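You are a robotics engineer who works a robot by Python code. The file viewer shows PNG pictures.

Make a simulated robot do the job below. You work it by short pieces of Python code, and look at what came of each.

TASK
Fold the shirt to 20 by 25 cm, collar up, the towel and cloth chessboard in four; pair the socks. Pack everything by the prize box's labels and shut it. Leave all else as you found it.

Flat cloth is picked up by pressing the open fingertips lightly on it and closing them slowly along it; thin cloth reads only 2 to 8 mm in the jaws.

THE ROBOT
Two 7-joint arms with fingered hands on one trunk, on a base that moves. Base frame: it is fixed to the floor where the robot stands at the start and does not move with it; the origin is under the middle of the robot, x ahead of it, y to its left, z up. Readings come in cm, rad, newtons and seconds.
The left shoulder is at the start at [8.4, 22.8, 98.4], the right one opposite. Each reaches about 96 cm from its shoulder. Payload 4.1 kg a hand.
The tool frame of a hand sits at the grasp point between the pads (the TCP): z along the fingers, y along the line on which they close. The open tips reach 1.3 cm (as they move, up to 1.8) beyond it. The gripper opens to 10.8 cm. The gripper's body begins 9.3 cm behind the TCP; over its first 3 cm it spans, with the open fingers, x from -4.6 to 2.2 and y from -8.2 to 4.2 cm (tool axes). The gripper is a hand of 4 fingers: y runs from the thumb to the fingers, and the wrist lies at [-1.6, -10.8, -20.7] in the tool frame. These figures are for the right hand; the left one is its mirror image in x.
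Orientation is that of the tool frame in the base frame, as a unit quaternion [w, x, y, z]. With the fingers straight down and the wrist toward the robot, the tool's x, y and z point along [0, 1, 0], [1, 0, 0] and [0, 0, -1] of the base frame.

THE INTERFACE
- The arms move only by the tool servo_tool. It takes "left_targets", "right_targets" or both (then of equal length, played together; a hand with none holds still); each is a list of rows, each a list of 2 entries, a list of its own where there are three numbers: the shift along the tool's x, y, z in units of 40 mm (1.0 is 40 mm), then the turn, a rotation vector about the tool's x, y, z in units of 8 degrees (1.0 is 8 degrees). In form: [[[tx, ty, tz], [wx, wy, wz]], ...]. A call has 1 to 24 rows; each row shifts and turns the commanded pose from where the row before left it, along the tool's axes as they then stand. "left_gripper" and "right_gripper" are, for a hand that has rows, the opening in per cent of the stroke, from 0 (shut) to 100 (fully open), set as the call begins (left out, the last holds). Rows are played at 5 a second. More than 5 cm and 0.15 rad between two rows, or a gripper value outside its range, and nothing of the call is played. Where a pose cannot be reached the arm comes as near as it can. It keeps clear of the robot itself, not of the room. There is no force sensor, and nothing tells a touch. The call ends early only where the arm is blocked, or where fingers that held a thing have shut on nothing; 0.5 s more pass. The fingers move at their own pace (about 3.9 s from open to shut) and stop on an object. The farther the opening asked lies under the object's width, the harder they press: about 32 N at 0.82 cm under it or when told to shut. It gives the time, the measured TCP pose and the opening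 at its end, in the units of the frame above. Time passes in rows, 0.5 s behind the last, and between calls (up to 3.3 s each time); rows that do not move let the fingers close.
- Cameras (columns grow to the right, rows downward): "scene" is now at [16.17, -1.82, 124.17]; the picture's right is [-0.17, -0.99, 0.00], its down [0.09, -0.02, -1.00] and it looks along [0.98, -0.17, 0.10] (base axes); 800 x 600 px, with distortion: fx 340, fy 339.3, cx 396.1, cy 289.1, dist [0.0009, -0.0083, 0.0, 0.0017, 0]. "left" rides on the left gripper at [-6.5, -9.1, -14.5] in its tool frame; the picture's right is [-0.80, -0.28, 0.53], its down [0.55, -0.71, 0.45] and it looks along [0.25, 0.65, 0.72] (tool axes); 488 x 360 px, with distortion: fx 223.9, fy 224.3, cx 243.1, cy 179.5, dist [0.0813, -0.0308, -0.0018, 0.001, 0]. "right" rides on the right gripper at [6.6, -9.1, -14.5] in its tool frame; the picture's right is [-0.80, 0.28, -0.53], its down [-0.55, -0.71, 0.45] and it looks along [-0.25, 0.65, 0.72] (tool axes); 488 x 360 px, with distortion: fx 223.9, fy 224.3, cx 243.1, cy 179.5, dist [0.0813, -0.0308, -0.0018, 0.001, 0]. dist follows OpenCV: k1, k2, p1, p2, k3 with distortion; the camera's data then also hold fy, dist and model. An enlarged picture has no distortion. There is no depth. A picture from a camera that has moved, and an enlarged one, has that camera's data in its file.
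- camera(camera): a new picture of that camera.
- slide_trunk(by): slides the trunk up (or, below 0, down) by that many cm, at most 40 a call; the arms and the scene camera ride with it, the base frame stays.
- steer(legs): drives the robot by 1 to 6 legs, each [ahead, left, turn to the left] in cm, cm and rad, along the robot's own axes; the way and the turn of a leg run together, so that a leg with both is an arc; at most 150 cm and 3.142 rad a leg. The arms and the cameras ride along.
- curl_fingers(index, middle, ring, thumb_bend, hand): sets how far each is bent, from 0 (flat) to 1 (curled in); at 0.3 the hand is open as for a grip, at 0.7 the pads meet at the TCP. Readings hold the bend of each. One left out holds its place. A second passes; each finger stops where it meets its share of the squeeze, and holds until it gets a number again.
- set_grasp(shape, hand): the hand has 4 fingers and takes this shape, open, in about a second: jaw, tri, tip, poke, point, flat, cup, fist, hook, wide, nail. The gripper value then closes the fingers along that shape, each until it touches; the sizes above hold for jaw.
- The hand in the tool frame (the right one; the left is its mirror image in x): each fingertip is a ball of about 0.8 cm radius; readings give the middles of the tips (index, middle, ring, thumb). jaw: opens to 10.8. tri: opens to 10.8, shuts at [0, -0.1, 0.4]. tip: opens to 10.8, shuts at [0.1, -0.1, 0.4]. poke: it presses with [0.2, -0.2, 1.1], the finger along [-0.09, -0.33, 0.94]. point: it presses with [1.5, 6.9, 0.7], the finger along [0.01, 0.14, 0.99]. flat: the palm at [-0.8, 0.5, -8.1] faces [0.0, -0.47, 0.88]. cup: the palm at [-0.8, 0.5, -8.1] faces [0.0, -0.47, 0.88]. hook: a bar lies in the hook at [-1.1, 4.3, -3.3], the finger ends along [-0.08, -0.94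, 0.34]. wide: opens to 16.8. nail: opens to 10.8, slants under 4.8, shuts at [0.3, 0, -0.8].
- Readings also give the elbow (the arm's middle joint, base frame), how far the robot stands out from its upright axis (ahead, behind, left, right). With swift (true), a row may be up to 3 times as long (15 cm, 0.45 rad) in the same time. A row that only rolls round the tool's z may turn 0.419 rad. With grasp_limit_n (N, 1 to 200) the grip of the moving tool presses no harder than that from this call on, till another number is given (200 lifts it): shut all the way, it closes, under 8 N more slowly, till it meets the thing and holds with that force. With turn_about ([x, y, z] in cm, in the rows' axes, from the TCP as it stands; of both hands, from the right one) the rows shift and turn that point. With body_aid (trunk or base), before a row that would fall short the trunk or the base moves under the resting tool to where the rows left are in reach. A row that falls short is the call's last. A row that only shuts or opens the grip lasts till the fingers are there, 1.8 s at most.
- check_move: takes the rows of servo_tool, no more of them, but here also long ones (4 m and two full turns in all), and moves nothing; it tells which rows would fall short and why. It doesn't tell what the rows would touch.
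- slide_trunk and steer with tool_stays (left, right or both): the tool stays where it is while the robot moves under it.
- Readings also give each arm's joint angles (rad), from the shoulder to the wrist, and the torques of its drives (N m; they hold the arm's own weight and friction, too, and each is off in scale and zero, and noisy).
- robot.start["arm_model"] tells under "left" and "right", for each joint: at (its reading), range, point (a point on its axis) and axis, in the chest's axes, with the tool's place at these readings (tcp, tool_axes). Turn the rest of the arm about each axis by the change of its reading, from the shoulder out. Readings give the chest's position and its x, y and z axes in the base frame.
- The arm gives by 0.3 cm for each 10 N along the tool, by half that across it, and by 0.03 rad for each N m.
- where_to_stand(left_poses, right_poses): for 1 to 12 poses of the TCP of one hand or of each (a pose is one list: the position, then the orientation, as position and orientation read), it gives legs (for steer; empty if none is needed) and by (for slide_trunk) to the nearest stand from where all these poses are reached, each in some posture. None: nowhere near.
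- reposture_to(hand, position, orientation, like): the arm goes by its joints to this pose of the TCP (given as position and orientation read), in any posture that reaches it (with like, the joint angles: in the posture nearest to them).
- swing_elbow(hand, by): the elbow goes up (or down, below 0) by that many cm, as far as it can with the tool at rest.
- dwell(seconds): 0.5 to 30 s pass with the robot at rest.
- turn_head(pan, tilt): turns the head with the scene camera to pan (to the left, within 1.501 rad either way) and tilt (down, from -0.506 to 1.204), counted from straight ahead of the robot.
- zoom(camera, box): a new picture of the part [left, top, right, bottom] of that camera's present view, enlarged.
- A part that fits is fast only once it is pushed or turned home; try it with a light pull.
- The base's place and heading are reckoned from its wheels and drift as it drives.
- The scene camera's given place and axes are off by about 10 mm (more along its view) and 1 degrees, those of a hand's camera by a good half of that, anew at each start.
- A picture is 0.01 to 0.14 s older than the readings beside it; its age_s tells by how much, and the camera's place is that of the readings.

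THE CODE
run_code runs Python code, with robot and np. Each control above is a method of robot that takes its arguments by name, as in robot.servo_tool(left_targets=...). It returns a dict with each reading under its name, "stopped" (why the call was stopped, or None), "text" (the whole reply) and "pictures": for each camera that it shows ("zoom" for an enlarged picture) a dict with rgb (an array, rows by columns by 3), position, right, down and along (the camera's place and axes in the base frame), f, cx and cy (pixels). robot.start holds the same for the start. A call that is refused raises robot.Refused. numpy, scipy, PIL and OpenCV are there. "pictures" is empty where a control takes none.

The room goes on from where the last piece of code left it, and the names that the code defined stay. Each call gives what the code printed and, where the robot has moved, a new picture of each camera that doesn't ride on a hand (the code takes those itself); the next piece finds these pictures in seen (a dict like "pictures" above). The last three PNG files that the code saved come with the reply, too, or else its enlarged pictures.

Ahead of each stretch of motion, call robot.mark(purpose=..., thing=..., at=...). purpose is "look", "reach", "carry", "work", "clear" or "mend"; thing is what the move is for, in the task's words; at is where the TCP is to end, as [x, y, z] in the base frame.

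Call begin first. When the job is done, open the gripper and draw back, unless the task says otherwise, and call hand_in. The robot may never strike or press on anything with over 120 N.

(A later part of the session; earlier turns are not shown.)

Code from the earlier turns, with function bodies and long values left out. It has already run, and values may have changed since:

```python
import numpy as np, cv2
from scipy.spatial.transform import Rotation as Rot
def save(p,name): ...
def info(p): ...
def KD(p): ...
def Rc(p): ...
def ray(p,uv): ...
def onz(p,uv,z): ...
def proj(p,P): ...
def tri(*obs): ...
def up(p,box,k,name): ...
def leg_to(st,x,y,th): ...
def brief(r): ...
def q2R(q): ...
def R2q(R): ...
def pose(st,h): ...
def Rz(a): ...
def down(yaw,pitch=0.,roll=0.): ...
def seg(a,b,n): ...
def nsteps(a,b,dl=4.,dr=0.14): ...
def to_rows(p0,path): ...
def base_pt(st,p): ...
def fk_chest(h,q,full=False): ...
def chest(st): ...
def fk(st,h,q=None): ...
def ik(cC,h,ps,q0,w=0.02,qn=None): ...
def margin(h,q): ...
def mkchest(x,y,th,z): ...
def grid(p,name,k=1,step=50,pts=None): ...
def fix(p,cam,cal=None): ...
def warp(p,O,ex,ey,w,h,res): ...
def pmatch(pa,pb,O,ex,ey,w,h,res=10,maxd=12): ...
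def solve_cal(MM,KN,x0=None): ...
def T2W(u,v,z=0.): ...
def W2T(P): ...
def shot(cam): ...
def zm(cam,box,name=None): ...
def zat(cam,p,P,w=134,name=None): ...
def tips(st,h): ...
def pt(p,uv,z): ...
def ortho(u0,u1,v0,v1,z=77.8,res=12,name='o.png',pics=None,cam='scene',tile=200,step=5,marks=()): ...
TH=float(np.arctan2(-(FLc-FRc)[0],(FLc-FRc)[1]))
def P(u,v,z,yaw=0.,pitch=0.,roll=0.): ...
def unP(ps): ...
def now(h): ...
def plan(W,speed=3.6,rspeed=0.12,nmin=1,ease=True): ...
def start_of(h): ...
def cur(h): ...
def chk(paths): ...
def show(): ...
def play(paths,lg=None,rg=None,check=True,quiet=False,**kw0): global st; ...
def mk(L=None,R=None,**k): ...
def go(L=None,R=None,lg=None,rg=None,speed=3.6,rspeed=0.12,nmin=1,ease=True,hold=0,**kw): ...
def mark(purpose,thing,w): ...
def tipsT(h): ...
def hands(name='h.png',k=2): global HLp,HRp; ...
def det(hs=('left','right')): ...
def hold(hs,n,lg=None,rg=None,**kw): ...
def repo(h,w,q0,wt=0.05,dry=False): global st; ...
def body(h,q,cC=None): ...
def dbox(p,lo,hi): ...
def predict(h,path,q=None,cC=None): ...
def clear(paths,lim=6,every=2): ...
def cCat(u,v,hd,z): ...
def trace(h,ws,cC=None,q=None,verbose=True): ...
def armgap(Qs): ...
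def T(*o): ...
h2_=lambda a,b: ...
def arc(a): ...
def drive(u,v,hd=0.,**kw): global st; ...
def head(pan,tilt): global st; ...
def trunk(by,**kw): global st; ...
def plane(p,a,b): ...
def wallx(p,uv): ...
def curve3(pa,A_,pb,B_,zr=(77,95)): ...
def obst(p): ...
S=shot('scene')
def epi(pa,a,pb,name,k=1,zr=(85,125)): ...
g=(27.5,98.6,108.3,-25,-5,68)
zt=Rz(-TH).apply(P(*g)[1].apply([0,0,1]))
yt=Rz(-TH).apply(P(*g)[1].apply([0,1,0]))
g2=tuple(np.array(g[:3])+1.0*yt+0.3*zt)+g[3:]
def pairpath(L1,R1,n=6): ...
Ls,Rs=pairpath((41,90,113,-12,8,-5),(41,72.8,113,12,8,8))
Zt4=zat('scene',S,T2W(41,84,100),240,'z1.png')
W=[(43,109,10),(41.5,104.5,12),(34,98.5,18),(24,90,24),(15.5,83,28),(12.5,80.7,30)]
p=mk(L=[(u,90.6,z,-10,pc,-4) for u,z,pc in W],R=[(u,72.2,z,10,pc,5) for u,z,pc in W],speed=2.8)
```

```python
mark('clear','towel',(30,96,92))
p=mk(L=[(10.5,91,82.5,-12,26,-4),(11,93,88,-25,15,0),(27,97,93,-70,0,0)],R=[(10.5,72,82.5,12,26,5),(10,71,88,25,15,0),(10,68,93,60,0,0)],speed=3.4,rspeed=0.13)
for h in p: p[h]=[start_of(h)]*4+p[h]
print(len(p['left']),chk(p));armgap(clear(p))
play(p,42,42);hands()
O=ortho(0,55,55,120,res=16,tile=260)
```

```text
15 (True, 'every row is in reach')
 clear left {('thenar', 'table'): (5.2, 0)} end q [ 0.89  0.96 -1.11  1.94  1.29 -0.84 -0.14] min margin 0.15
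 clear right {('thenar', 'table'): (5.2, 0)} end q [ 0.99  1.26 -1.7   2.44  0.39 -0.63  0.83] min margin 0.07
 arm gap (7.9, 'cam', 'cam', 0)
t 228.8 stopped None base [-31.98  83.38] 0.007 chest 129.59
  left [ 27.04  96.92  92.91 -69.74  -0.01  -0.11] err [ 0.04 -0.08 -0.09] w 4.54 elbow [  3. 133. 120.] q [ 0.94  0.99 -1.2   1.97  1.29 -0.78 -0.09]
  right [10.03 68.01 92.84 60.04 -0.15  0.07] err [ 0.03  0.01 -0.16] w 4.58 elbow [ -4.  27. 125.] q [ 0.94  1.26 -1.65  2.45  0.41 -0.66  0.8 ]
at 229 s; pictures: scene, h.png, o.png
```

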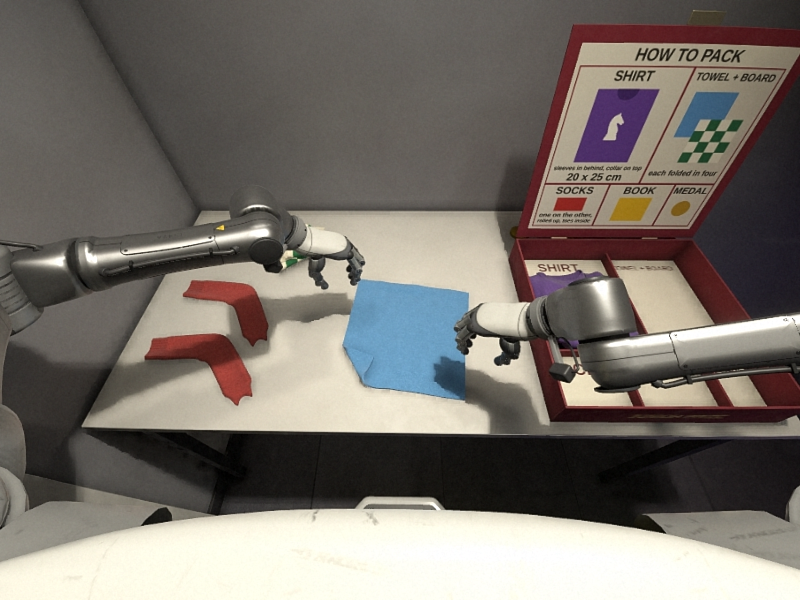

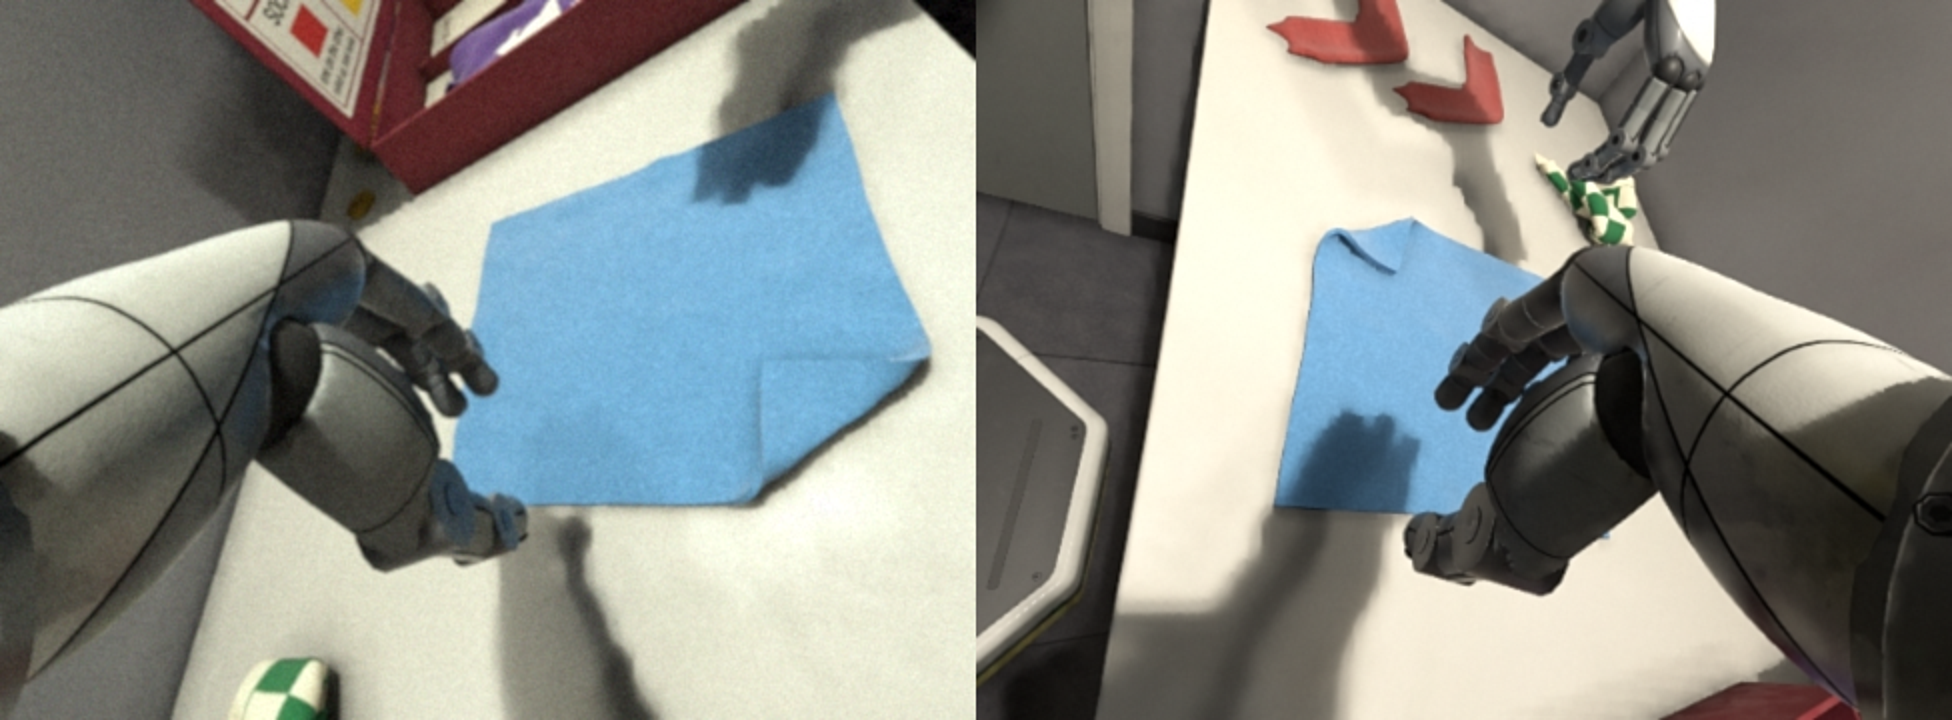

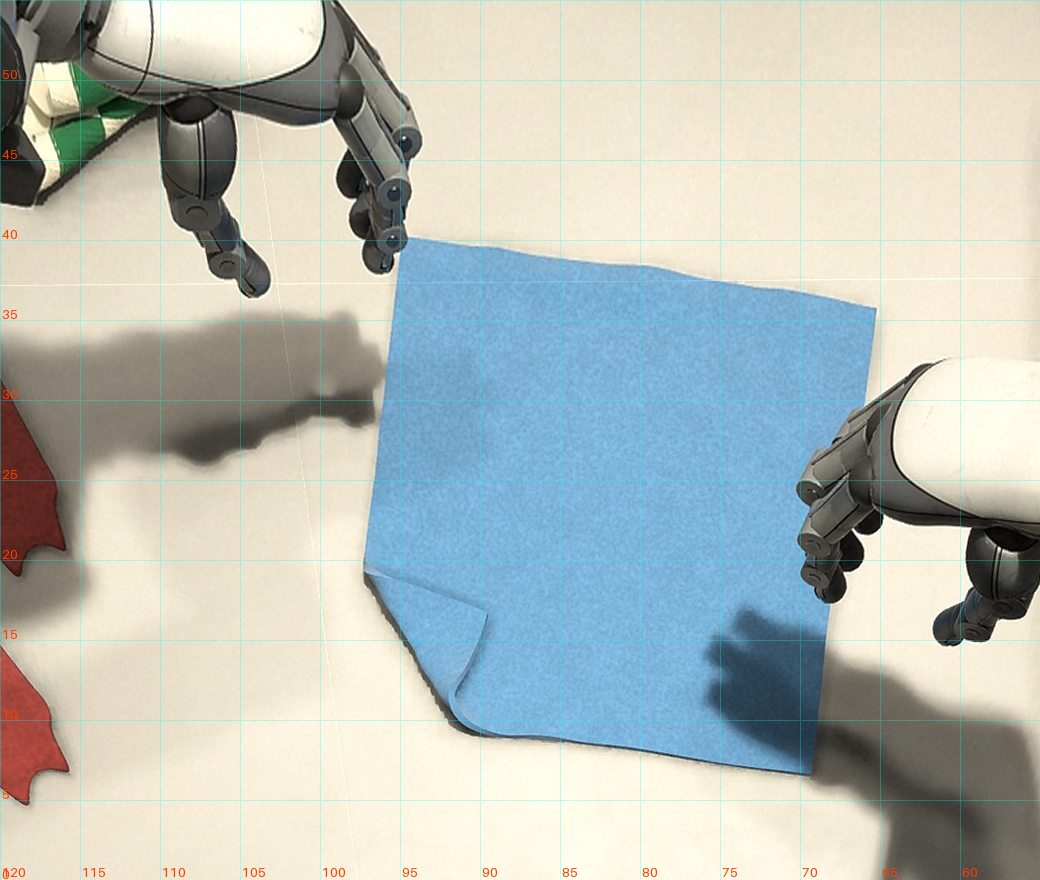

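```python
Lg=(34.0,80.6,79.1,-98,0,0);Rg=(11.6,83.8,79.1,82,0,0)
up_=lambda g,dz:(g[0],g[1],g[2]+dz)+tuple(g[3:])
p=mk(L=[(33,84,87,-92),up_(Lg,2.2)],R=[(11.3,80.5,87,78),up_(Rg,2.2)],speed=3.2);print(len(p['left']),chk(p));armgap(clear(p))
mark('reach','towel',Lg)
play(p,quiet=True)
go(L=[Lg],R=[Rg],speed=1.1);det()
hold(('left','right'),8,0,0);det();hands()
```

```text
8 (True, 'every row is in reach')
 clear left {} end q [ 1.06  0.33 -1.17  1.06  1.68 -0.98 -1.04] min margin 0.7
 clear right {} end q [ 1.03  0.71 -1.79  2.02  0.53 -0.53  0.54] min margin 0.11
 arm gap (11.4, 'cam', 'palm', 3)
t 232.0 stopped None base [-31.98  83.38] 0.007 chest 129.6
  left [ 34.16  80.44  79.46 -97.77   0.2    0.26] err [ 0.16 -0.16  0.36] w 4.56 elbow [ 11. 109. 113.] q [ 1.05  0.3  -1.19  1.    1.71 -0.95 -1.08]
  right [11.63 83.86 79.46 81.78  0.13 -0.1 ] err [0.03 0.06 0.36] w 4.62 elbow [  7.  42. 114.] q [ 0.99  0.7  -1.78  1.98  0.52 -0.52  0.52]
   left tips [[-0.82, 2.96, 0.37], [0.97, 2.98, 0.42], [2.85, 3.11, -0.03], [0.29, -3.17, 0.29]] bend [0.54, 0.54, 0.53, 0.53] tq [18.96, 2.55, 1.14, 2.52, -0.3, -0.14, -0.13] tipz [79.1  79.05 79.51 79.16]
   right tips [[0.89, 2.97, 0.36], [-0.99, 2.91, 0.37], [-2.84, 3.08, -0.03], [-0.29, -3.02, 0.32]] bend [0.54, 0.54, 0.53, 0.53] tq [12.82, 3.46, 3.62, 2.44, 0.05, -0.31, 0.22] tipz [79.11 79.1  79.5  79.13]
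t 236.7 stopped None base [-31.98  83.38] 0.007 chest 129.55
  left [ 34.17  80.41  79.47 -97.77   0.08   0.24] err [ 0.17 -0.19  0.37] w 0.0 elbow [ 11. 109. 113.] q [ 1.05  0.3  -1.19  1.    1.71 -0.95 -1.08]
  right [11.69 83.84 79.46 81.89  0.13 -0.1 ] err [0.09 0.04 0.36] w 0.0 elbow [  7.  42. 114.] q [ 0.99  0.7  -1.78  1.98  0.52 -0.52  0.52]
   left tips [[-0.75, 0.46, 0.37], [1.32, 0.34, 0.25], [2.73, 0.0, -0.02], [-0.04, -1.18, 0.34]] bend [0.71, 0.71, 0.72, 0.67] tq [19.75, 2.35, 1.35, 2.55, -0.56, 0.09, -0.19] tipz [79.1  79.23 79.5  79.13]
   right tips [[0.89, 0.22, 0.41], [-0.67, 0.28, 0.29], [-2.78, 0.04, -0.01], [0.11, -1.32, 0.32]] bend [0.7, 0.71, 0.72, 0.66] tq [12.43, 3.39, 2.95, 2.62, -0.01, -0.27, 0.26] tipz [79.05 79.17 79.47 79.14]
at 237 s; pictures: scene, h.png
```

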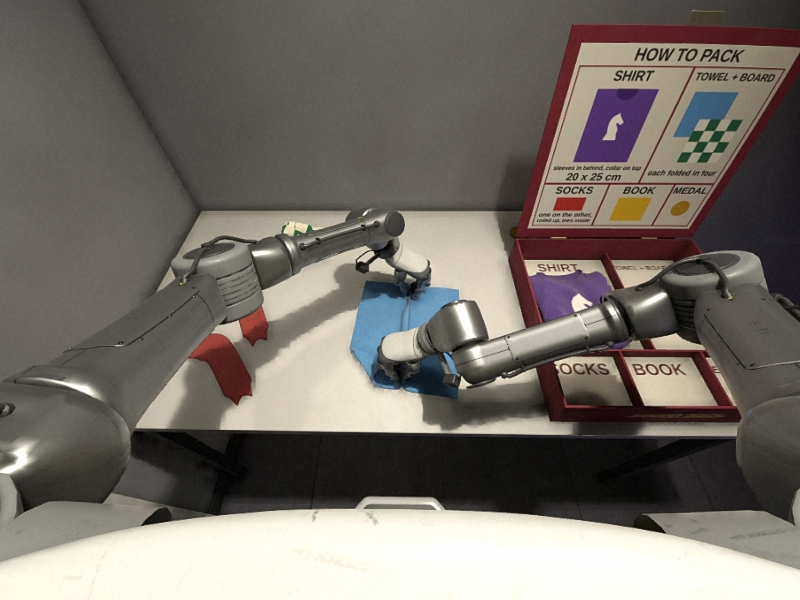

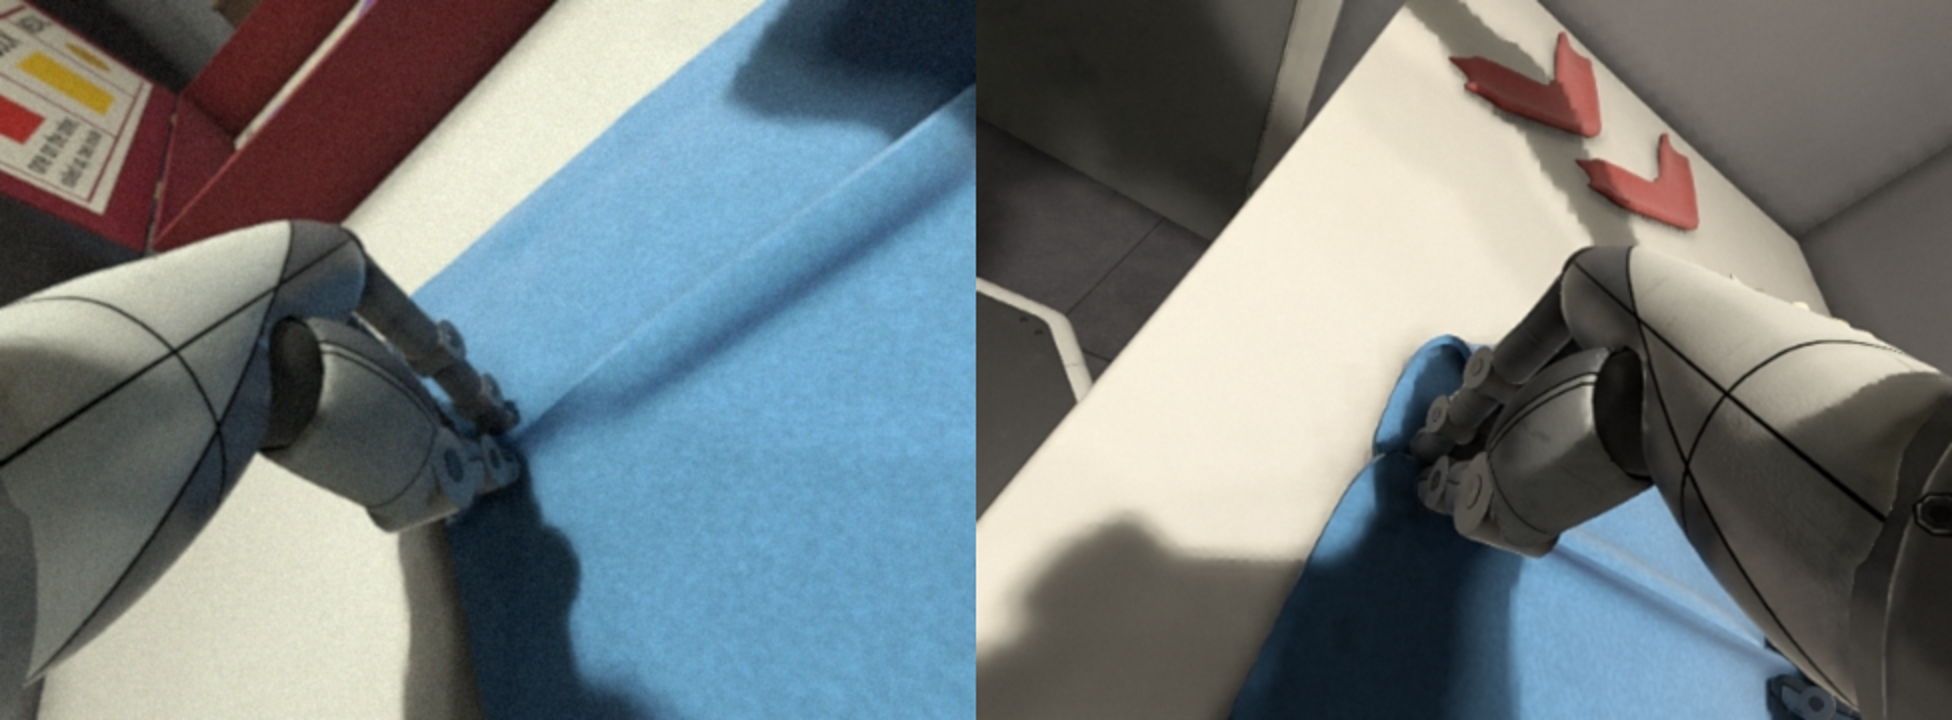

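```python
p=mk(L=[(34.3,81,84,-97),(35.5,84.5,92,-93),(36.5,86.5,97,-90)],R=[(11.8,84,84,83),(12.9,85.6,92,87),(13.8,86.5,97,90)],speed=2.6);print(len(p['left']),chk(p));armgap(clear(p))
mark('work','towel',(36.5,86.5,97))
play(p);hands();S=shot('scene');Zt4=zat('scene',S,T2W(22,86,88),220,'z1.png')
```

```text
9 (True, 'every row is in reach')
 clear left {} end q [ 1.19  0.62 -1.13  1.4   1.73 -1.03 -0.72] min margin 0.71
 clear right {} end q [ 1.49  0.77 -1.83  2.2   1.   -0.47  0.42] min margin 0.32
 arm gap (11.4, 'cam', 'palm', 0)
t 239.7 stopped None base [-31.99  83.39] 0.007 chest 129.66
  left [ 36.6   86.39  96.93 -89.81  -0.13   0.22] err [ 0.1  -0.11 -0.07] w 0.0 elbow [ 12. 120. 122.] q [ 1.2   0.63 -1.15  1.43  1.73 -1.01 -0.69]
  right [13.82 86.51 96.96 90.07 -0.35  0.09] err [ 0.02  0.01 -0.04] w 0.0 elbow [ 12.  45. 133.] q [ 1.5   0.77 -1.84  2.21  0.96 -0.46  0.46]
at 241 s; pictures: scene, h.png, z1.png
```

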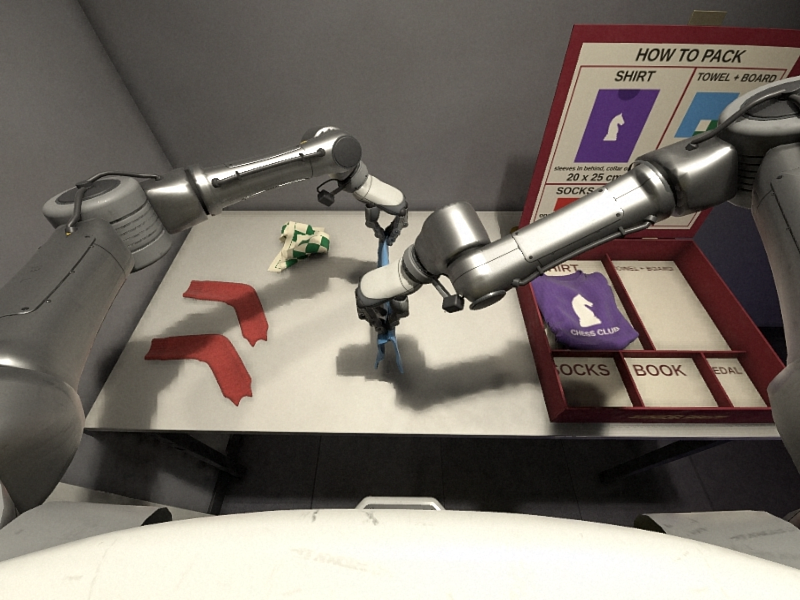

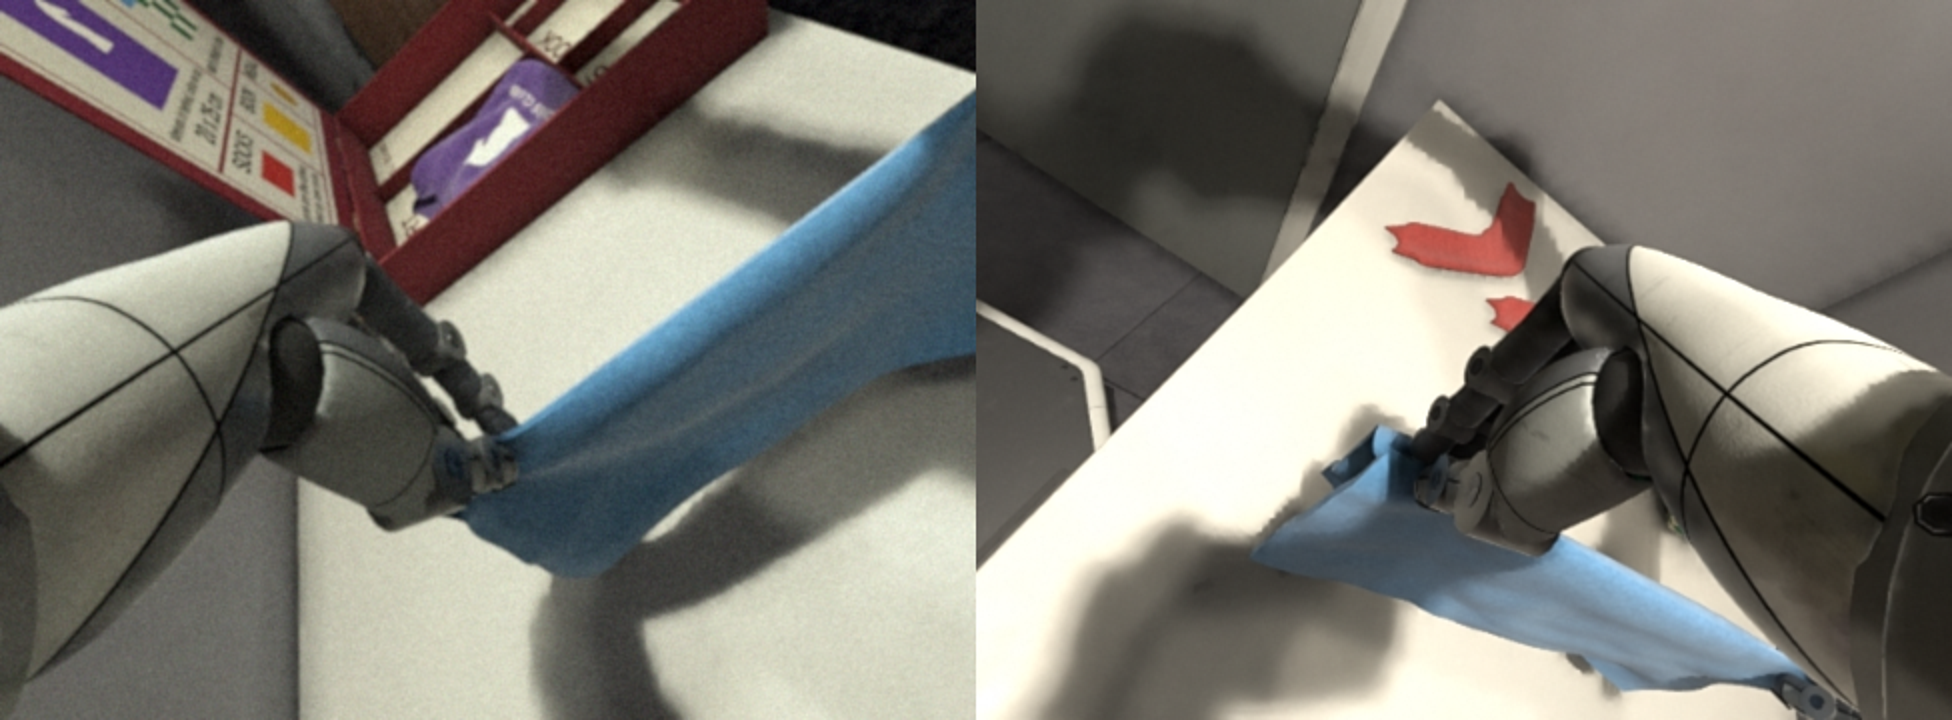

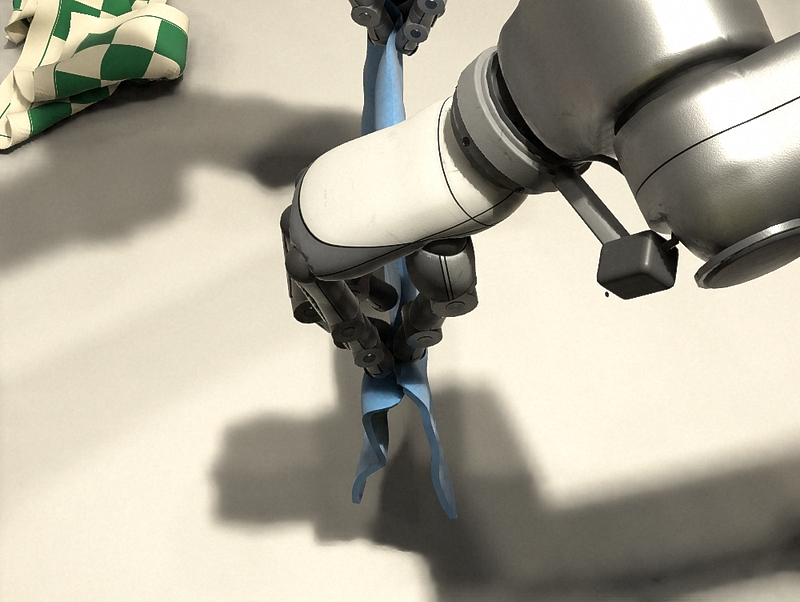

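```python
W=[(86,93.5,0),(84,91.1,3),(79.5,89.3,6),(74,84.8,10),(69.5,80.9,12)]
p=mk(L=[(36.5,v,z,-90,-pc) for v,z,pc in W],R=[(13.8,v,z,90,pc) for v,z,pc in W],speed=2.4);print(len(p['left']),chk(p));armgap(clear(p))
mark('work','towel',(36.5,69.5,80.9))
play(p);hands()
O=ortho(0,55,55,105,res=16,tile=260)
```

```text
12 (False, 'left hand would fall short: row 11, 12 (row 11: the arm is stretched; short by 0.6 cm and 0.0 rad; the last pose is in reach with the trunk moved by -5.0 cm; with body_aid the robot looks for a place from which the rows are in reach)')
 clear left {} end q [ 1.26 -0.16 -1.21  0.37  1.59 -0.98 -0.97] min margin 0.24
 clear right {} end q [ 1.19  0.99 -2.14  1.93  0.76  0.17  0.14] min margin 0.35
 arm gap (11.2, 'cam', 'palm', 5)
Traceback (most recent call last):
  File "code94", line 5, in <module>
    play(p);hands()
    ~~~~^^^
RuntimeError: NOT MOVED: left hand would fall short: row 11, 12 (row 11: the arm is stretched; short by 0.6 cm and 0.0 rad; the last pose is in reach with the trunk moved by -5.0 cm; with body_aid the robot looks for a place from which the rows are in reach)
at 241 s; pictures: scene
```

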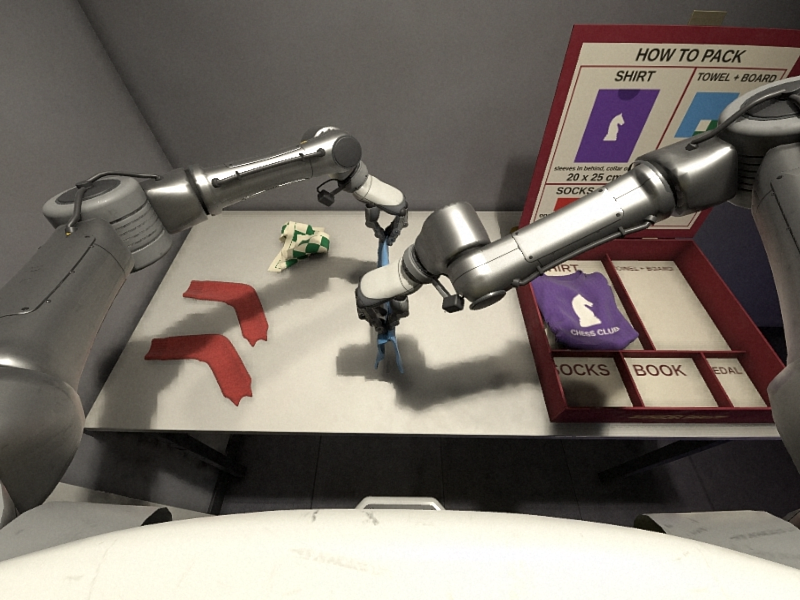

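```python
W=[(86.8,93.5,0,1),(85,91.1,1,2),(80.5,89.3,2,2.3),(75,84.8,3,2.3),(70.5,80.9,4,2.3)]
p=mk(L=[(36.5-d,v,z,-90,-pc) for v,z,pc,d in W],R=[(13.8-d,v,z,90,pc*0.5) for v,z,pc,d in W],speed=2.4);print(len(p['left']),chk(p));armgap(clear(p))
mark('work','towel',(34.2,70.5,80.9))
play(p);hands()
O=ortho(0,55,55,105,res=16,tile=260)
```

```text
12 (True, 'every row is in reach')
 clear left {} end q [ 1.15  0.09 -1.28  0.86  1.59 -0.87 -0.78] min margin 0.49
 clear right {} end q [ 1.15  0.99 -2.03  2.05  0.7  -0.16  0.2 ] min margin 0.32
 arm gap (11.4, 'cam', 'palm', 5)
t 244.2 stopped None base [-31.98  83.38] 0.007 chest 129.62
  left [ 34.36  70.46  80.87 -90.04  -3.8    0.07] err [ 0.16 -0.04 -0.03] w 0.0 elbow [ 11. 101. 114.] q [ 1.15  0.1  -1.26  0.89  1.57 -0.87 -0.77]
  right [11.48 70.43 80.8  90.07  1.83  0.13] err [-0.02 -0.07 -0.1 ] w 0.0 elbow [  5.  34. 124.] q [ 1.14  0.99 -2.01  2.07  0.71 -0.19  0.19]
at 244 s; pictures: scene, h.png, o.png
```

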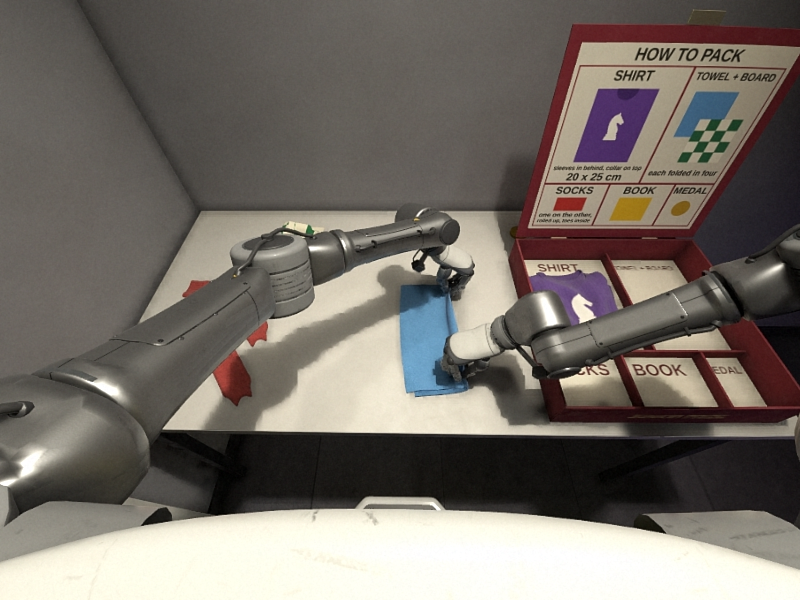

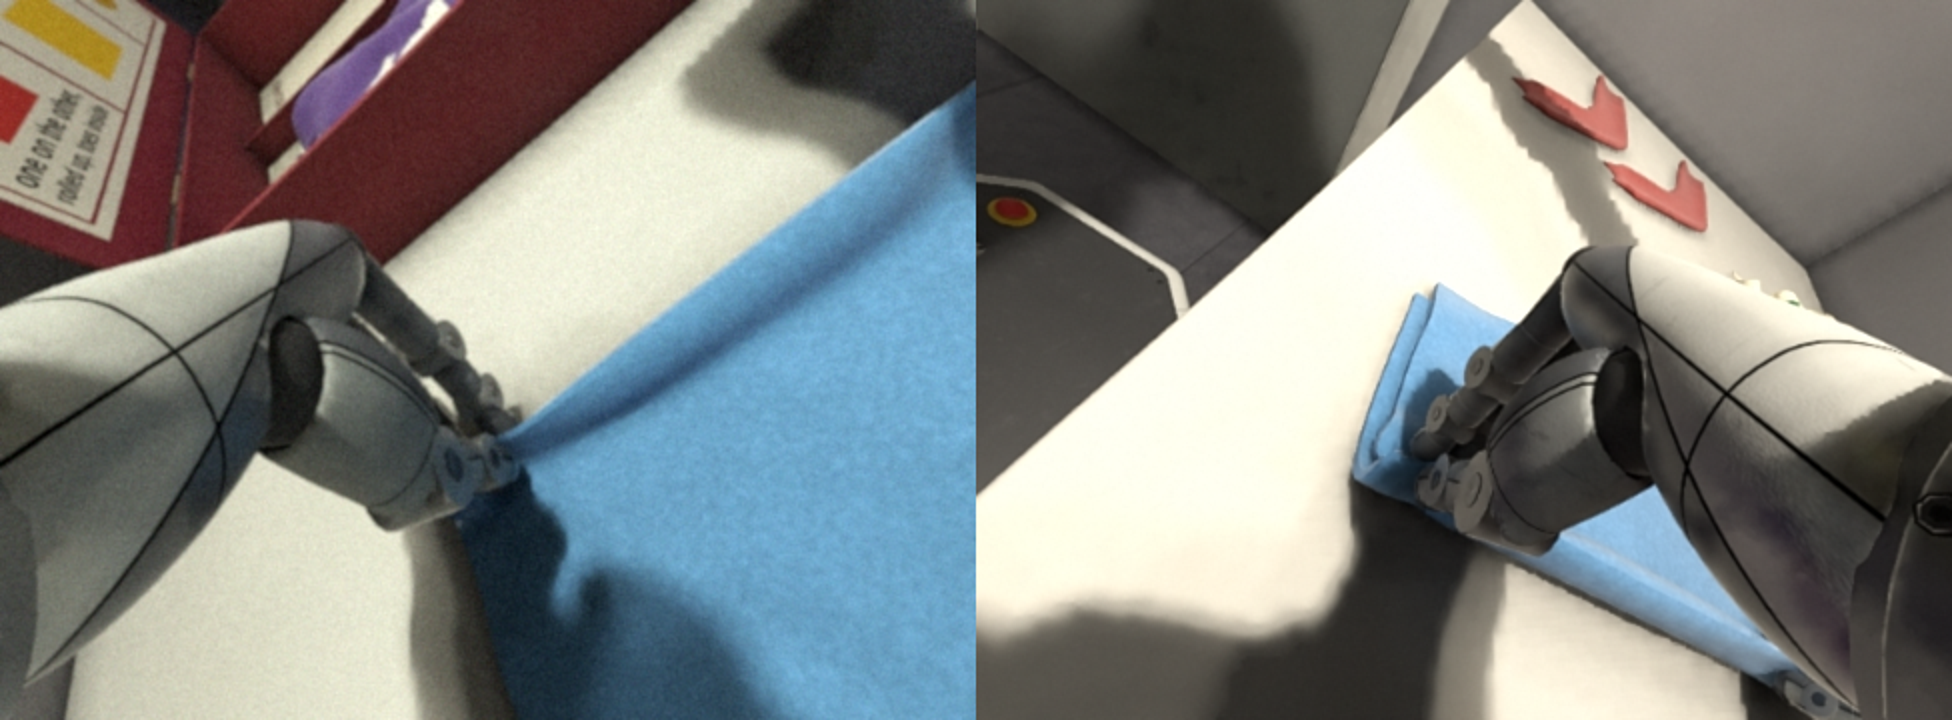

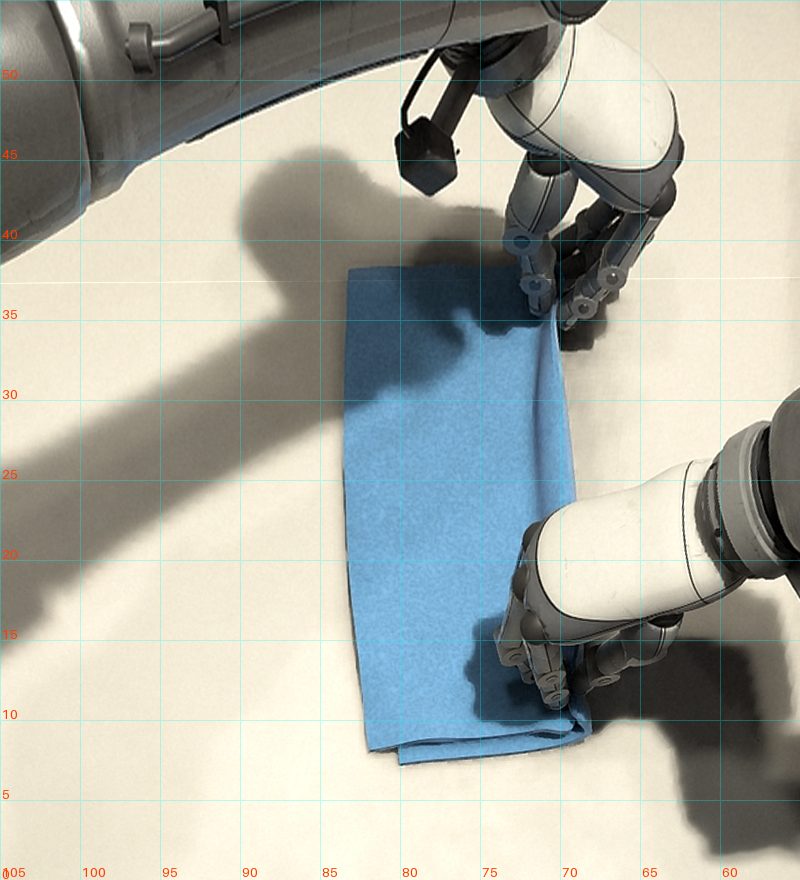

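```python
mark('clear','towel',(30,100,97))
p=mk(L=[(34.2,69.3,82.3,-90,-4),(34,69,87,-85,0),(30,103,97,-25,0)],R=[(11.5,69.3,82.3,90,2),(11.8,68,87,80,0),(20,62,95,20,0)],speed=3.6,rspeed=0.13)
for h in p: p[h]=[start_of(h)]*4+p[h]
print(len(p['left']),chk(p));armgap(clear(p))
play(p,42,45);hands()
O=ortho(0,45,55,100,z=78.5,res=20,tile=200)
```

```text
19 (True, 'every row is in reach')
 clear left {} end q [ 0.71  0.98 -0.93  2.07  0.71 -1.11  0.77] min margin 0.44
 clear right {} end q [ 0.89  1.25 -1.46  2.34  0.37 -0.98  1.34] min margin 0.13
 arm gap (10.8, 'cam', 'palm', 3)
t 250.1 stopped None base [-31.98  83.38] 0.007 chest 129.49
  left [ 30.06 102.96  96.95 -24.96   0.05   0.1 ] err [ 0.06 -0.04 -0.05] w 4.62 elbow [ -1. 136. 120.] q [ 0.85  1.07 -1.12  2.09  0.7  -1.    0.91]
  right [19.95 62.07 94.91 20.23 -0.14  0.18] err [-0.05  0.07 -0.09] w 4.91 elbow [ -4.  27. 124.] q [ 0.85  1.25 -1.4   2.35  0.38 -0.99  1.31]
at 250 s; pictures: scene, h.png, o.png
```

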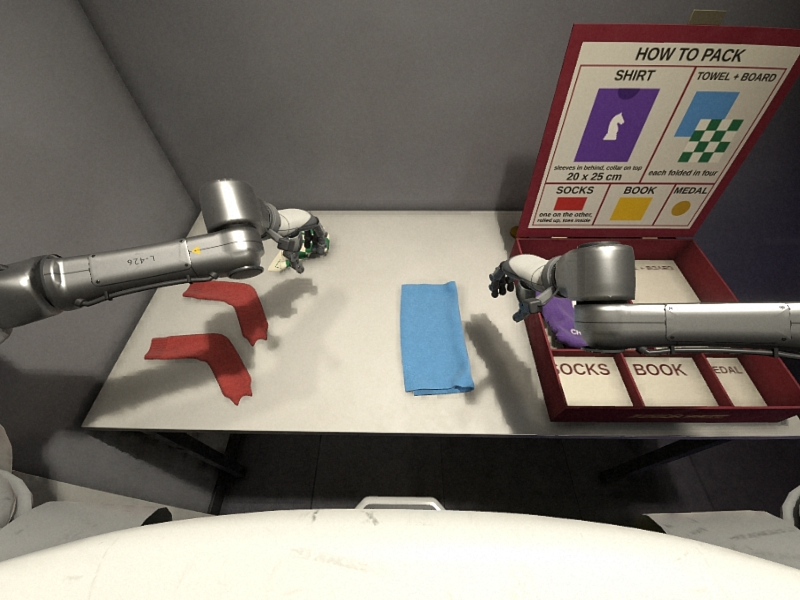

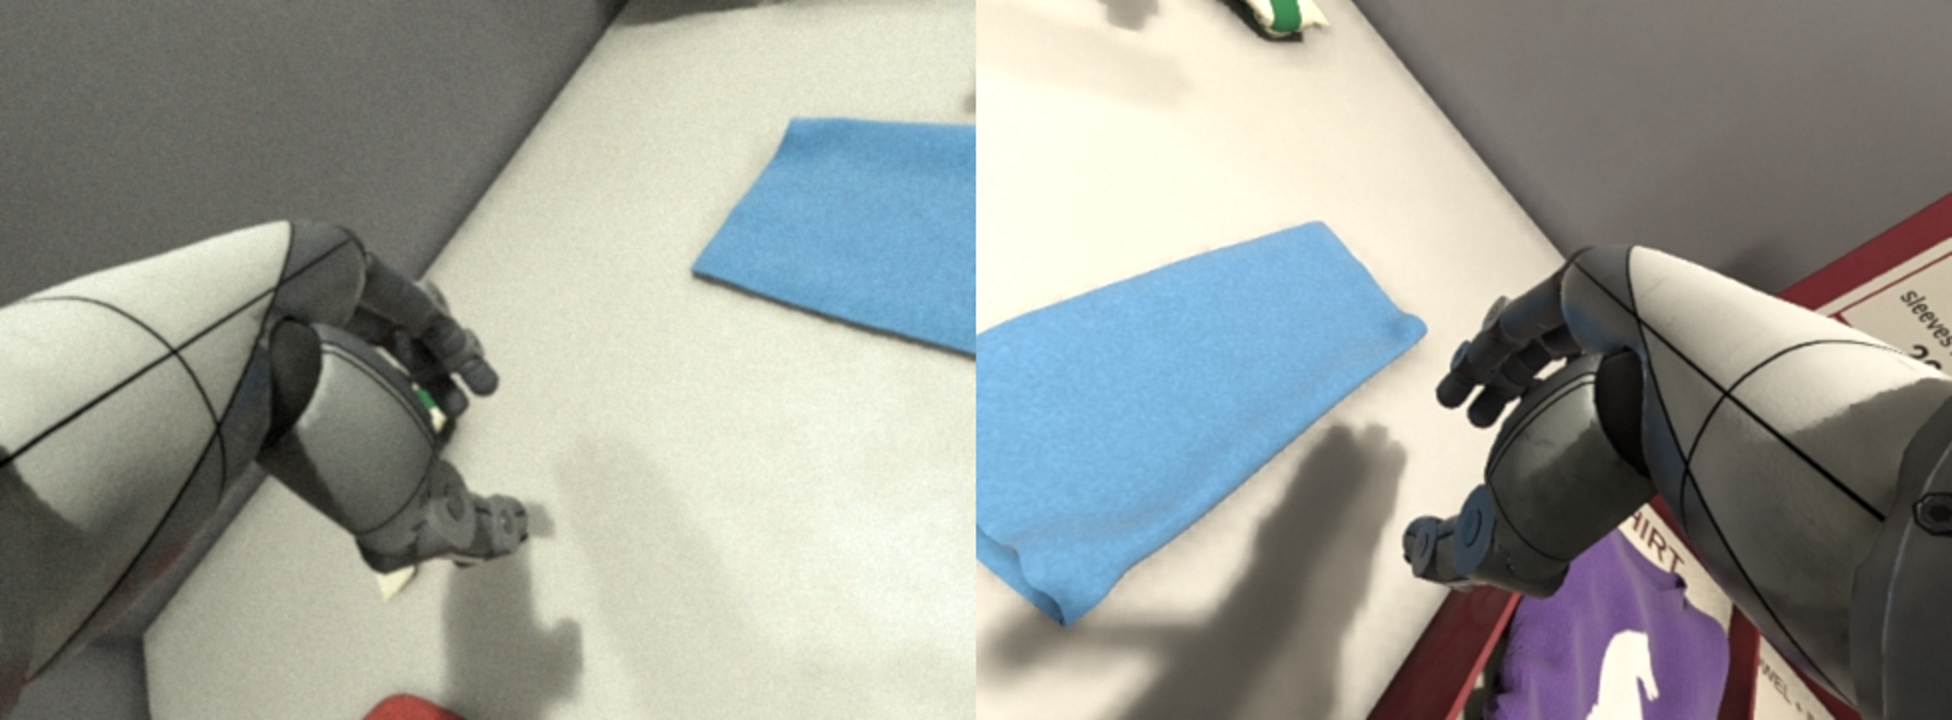

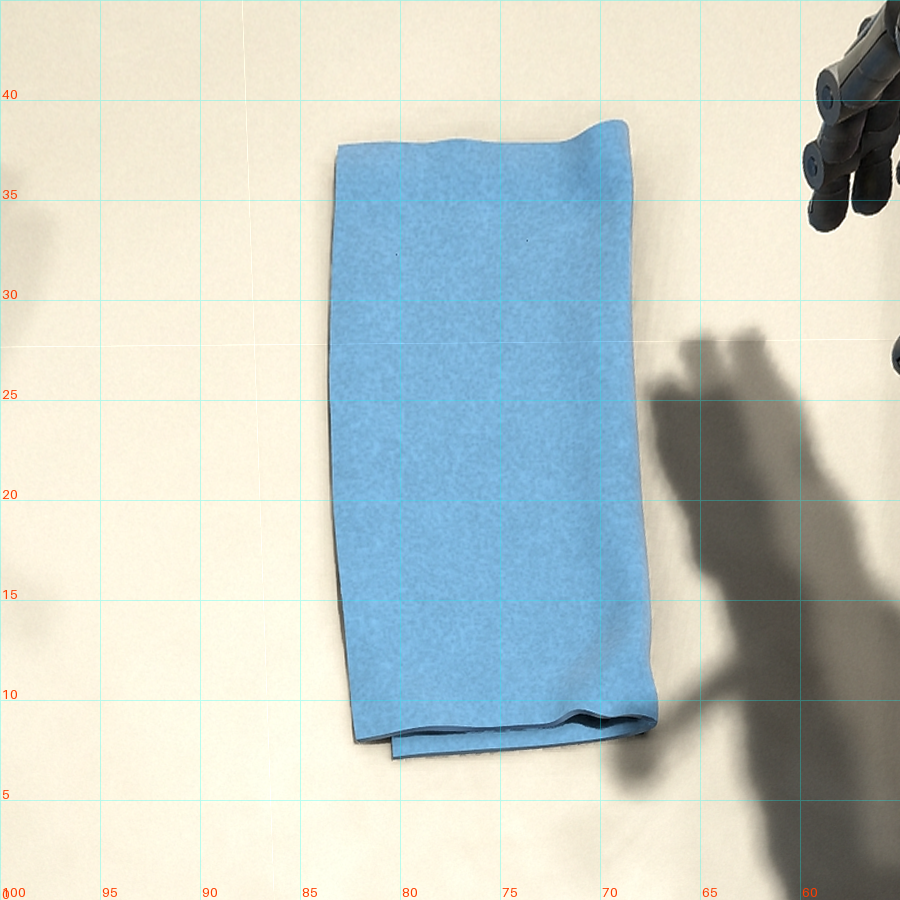

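```python
Rg=(22.9,76.3,79.3,2,0,0)
p=mk(R=[(22.3,73,87,6),up_(Rg,2.4)],speed=3.2);print(len(p['right']),chk(p));clear(p)
mark('reach','towel',Rg)
play(p,rg=50,quiet=True)
go(R=[Rg],speed=1.1);det(('right',))
hold(('right',),9,rg=0);det(('right',));hands()
```

```text
8 (True, 'every row is in reach')
 clear right {} end q [ 0.78  0.65 -1.48  1.93  0.16 -1.33  1.64] min margin 0.22
t 254.2 stopped None base [-31.98  83.38] 0.007 chest 129.6
  left [ 29.97 103.03  97.   -24.96   0.1   -0.05] err [-0.03  0.03  0.  ] w 4.62 elbow [ -1. 136. 120.] q [ 0.85  1.06 -1.12  2.09  0.7  -1.    0.91]
  right [23.02 76.26 79.7   1.89  0.18 -0.31] err [ 0.12 -0.04  0.4 ] w 5.42 elbow [  2.  43. 107.] q [ 0.76  0.63 -1.49  1.88  0.13 -1.3   1.65]
   right tips [[0.83, 3.44, 0.43], [-0.94, 3.4, 0.42], [-2.67, 3.46, -0.02], [-0.34, -3.56, 0.3]] bend [0.51, 0.51, 0.5, 0.5] tq [11.71, 4.1, 3.97, 2.35, 0.19, -0.3, 0.18] tipz [79.28 79.3  79.75 79.39]
t 259.0 stopped None base [-31.99  83.39] 0.007 chest 129.58
  left [ 29.99 103.02  97.02 -24.96   0.05   0.1 ] err [-0.01  0.02  0.02] w 4.62 elbow [ -1. 136. 120.] q [ 0.85  1.06 -1.12  2.09  0.7  -1.    0.91]
  right [23.07 76.29 79.82  1.89  0.33 -0.14] err [ 0.17 -0.01  0.52] w 0.0 elbow [  2.  43. 107.] q [ 0.76  0.63 -1.49  1.88  0.12 -1.3   1.65]
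   right tips [[0.93, 0.39, 0.39], [-0.85, 0.58, 0.6], [-2.68, 0.05, 0.05], [-0.04, -1.5, 0.32]] bend [0.71, 0.7, 0.71, 0.65] tq [10.32, 3.75, 2.78, 2.19, 0.62, -0.24, 0.17] tipz [79.43 79.23 79.78 79.49]
at 259 s; pictures: scene, h.png
```

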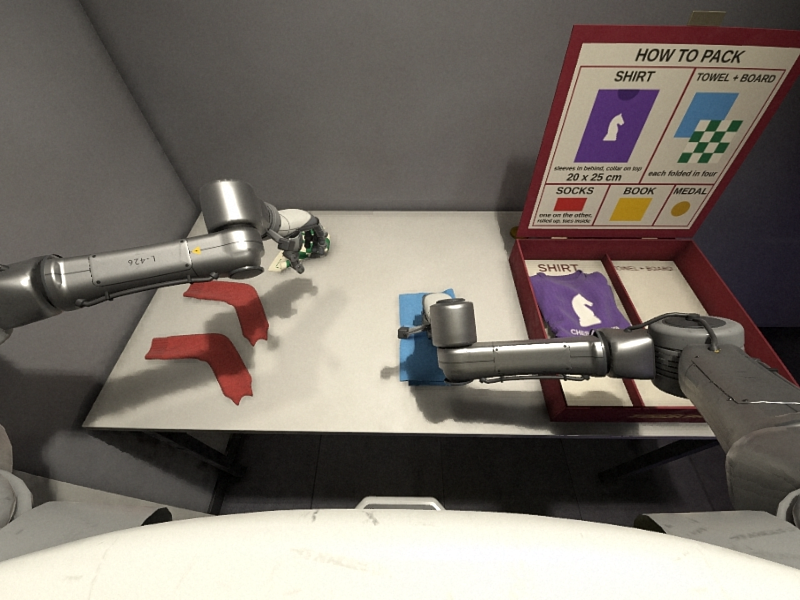

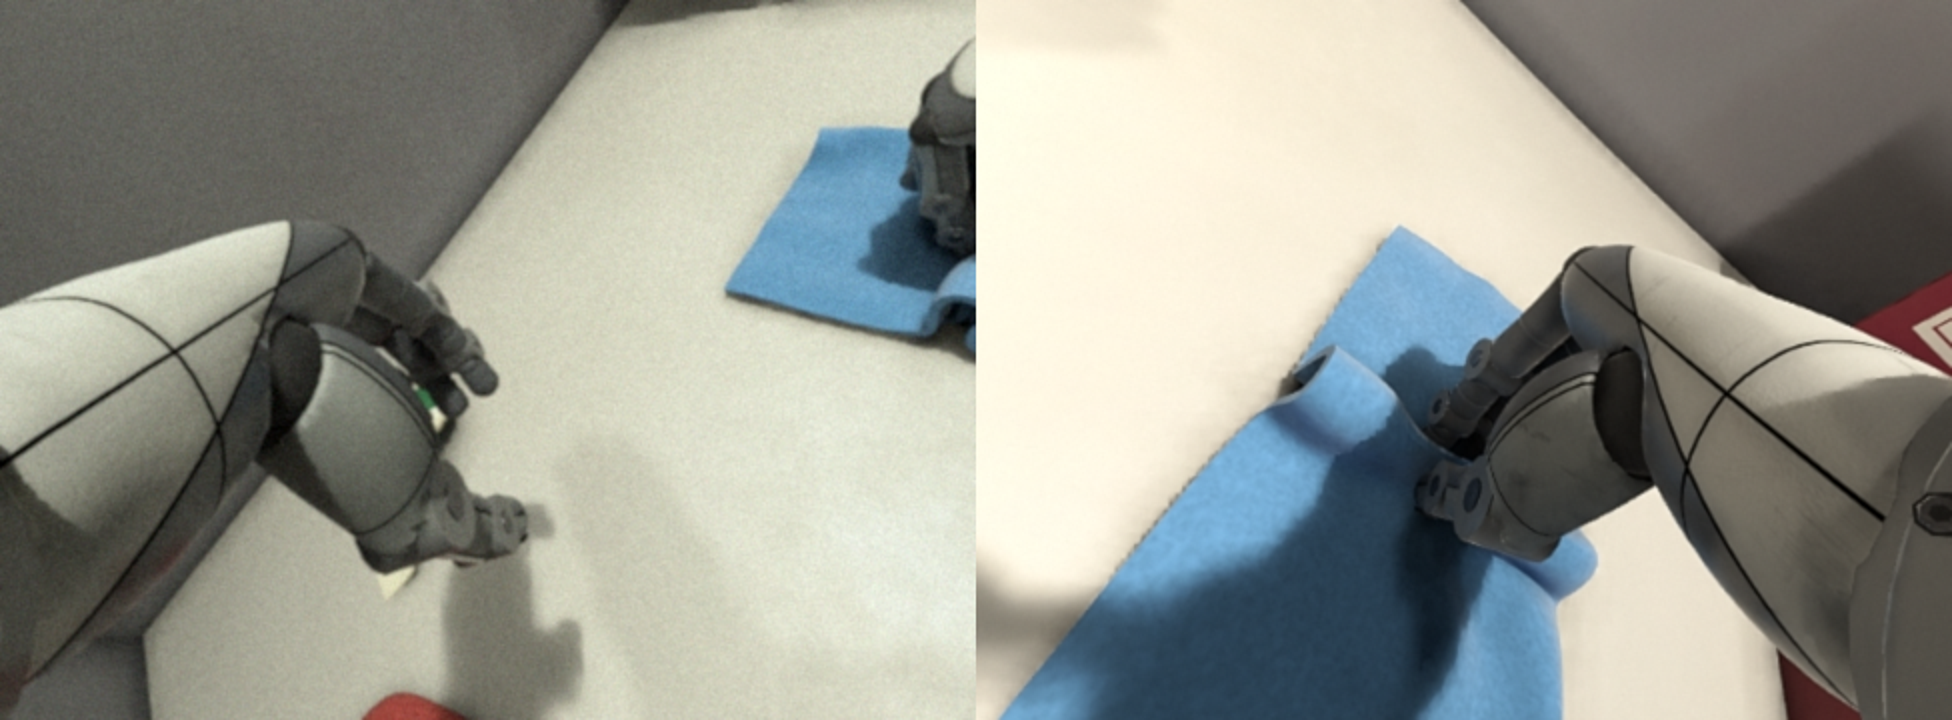

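```python
p=mk(R=[(23.2,76.3,85,2),(26,75,98,3,3),(29,70,104,5,6)],speed=3.0);print(len(p['right']),chk(p));Qs=clear(p)
trace('right',[(29,70,104,5,6),(36,40,104,0,10),(41.5,16.3,98,0,12),(40,16.3,92,0,14),(33,16.3,88,0,16),(26,16.3,82,0,18)],q=Qs['right'][-1])
mark('carry','towel',(41.5,16.3,98))
play(p);hands();S=shot('scene');Zt4=zat('scene',S,T2W(29,70,97),160,'z1.png')
```

```text
11 (True, 'every row is in reach')
 clear right {} end q [ 1.02  0.95 -1.22  2.23  0.51 -1.4   1.46] min margin 0.28
right err 0.03 margin 0.28 end q [ 0.51  1.39 -1.29  1.35  1.79  0.2  -0.14] elbow [-13.  23. 123.] {}
t 262.6 stopped None base [-31.98  83.38] 0.007 chest 129.53
  left [ 30.06 102.98  96.99 -24.96   0.05   0.1 ] err [ 0.06 -0.02 -0.01] w 4.62 elbow [ -1. 136. 120.] q [ 0.85  1.07 -1.12  2.09  0.7  -1.    0.91]
  right [ 28.99  70.   103.78   4.9    6.01  -0.15] err [-0.01  0.   -0.22] w 0.0 elbow [  5.  35. 122.] q [ 1.03  0.96 -1.23  2.24  0.5  -1.41  1.47]
at 264 s; pictures: scene, h.png, z1.png
```

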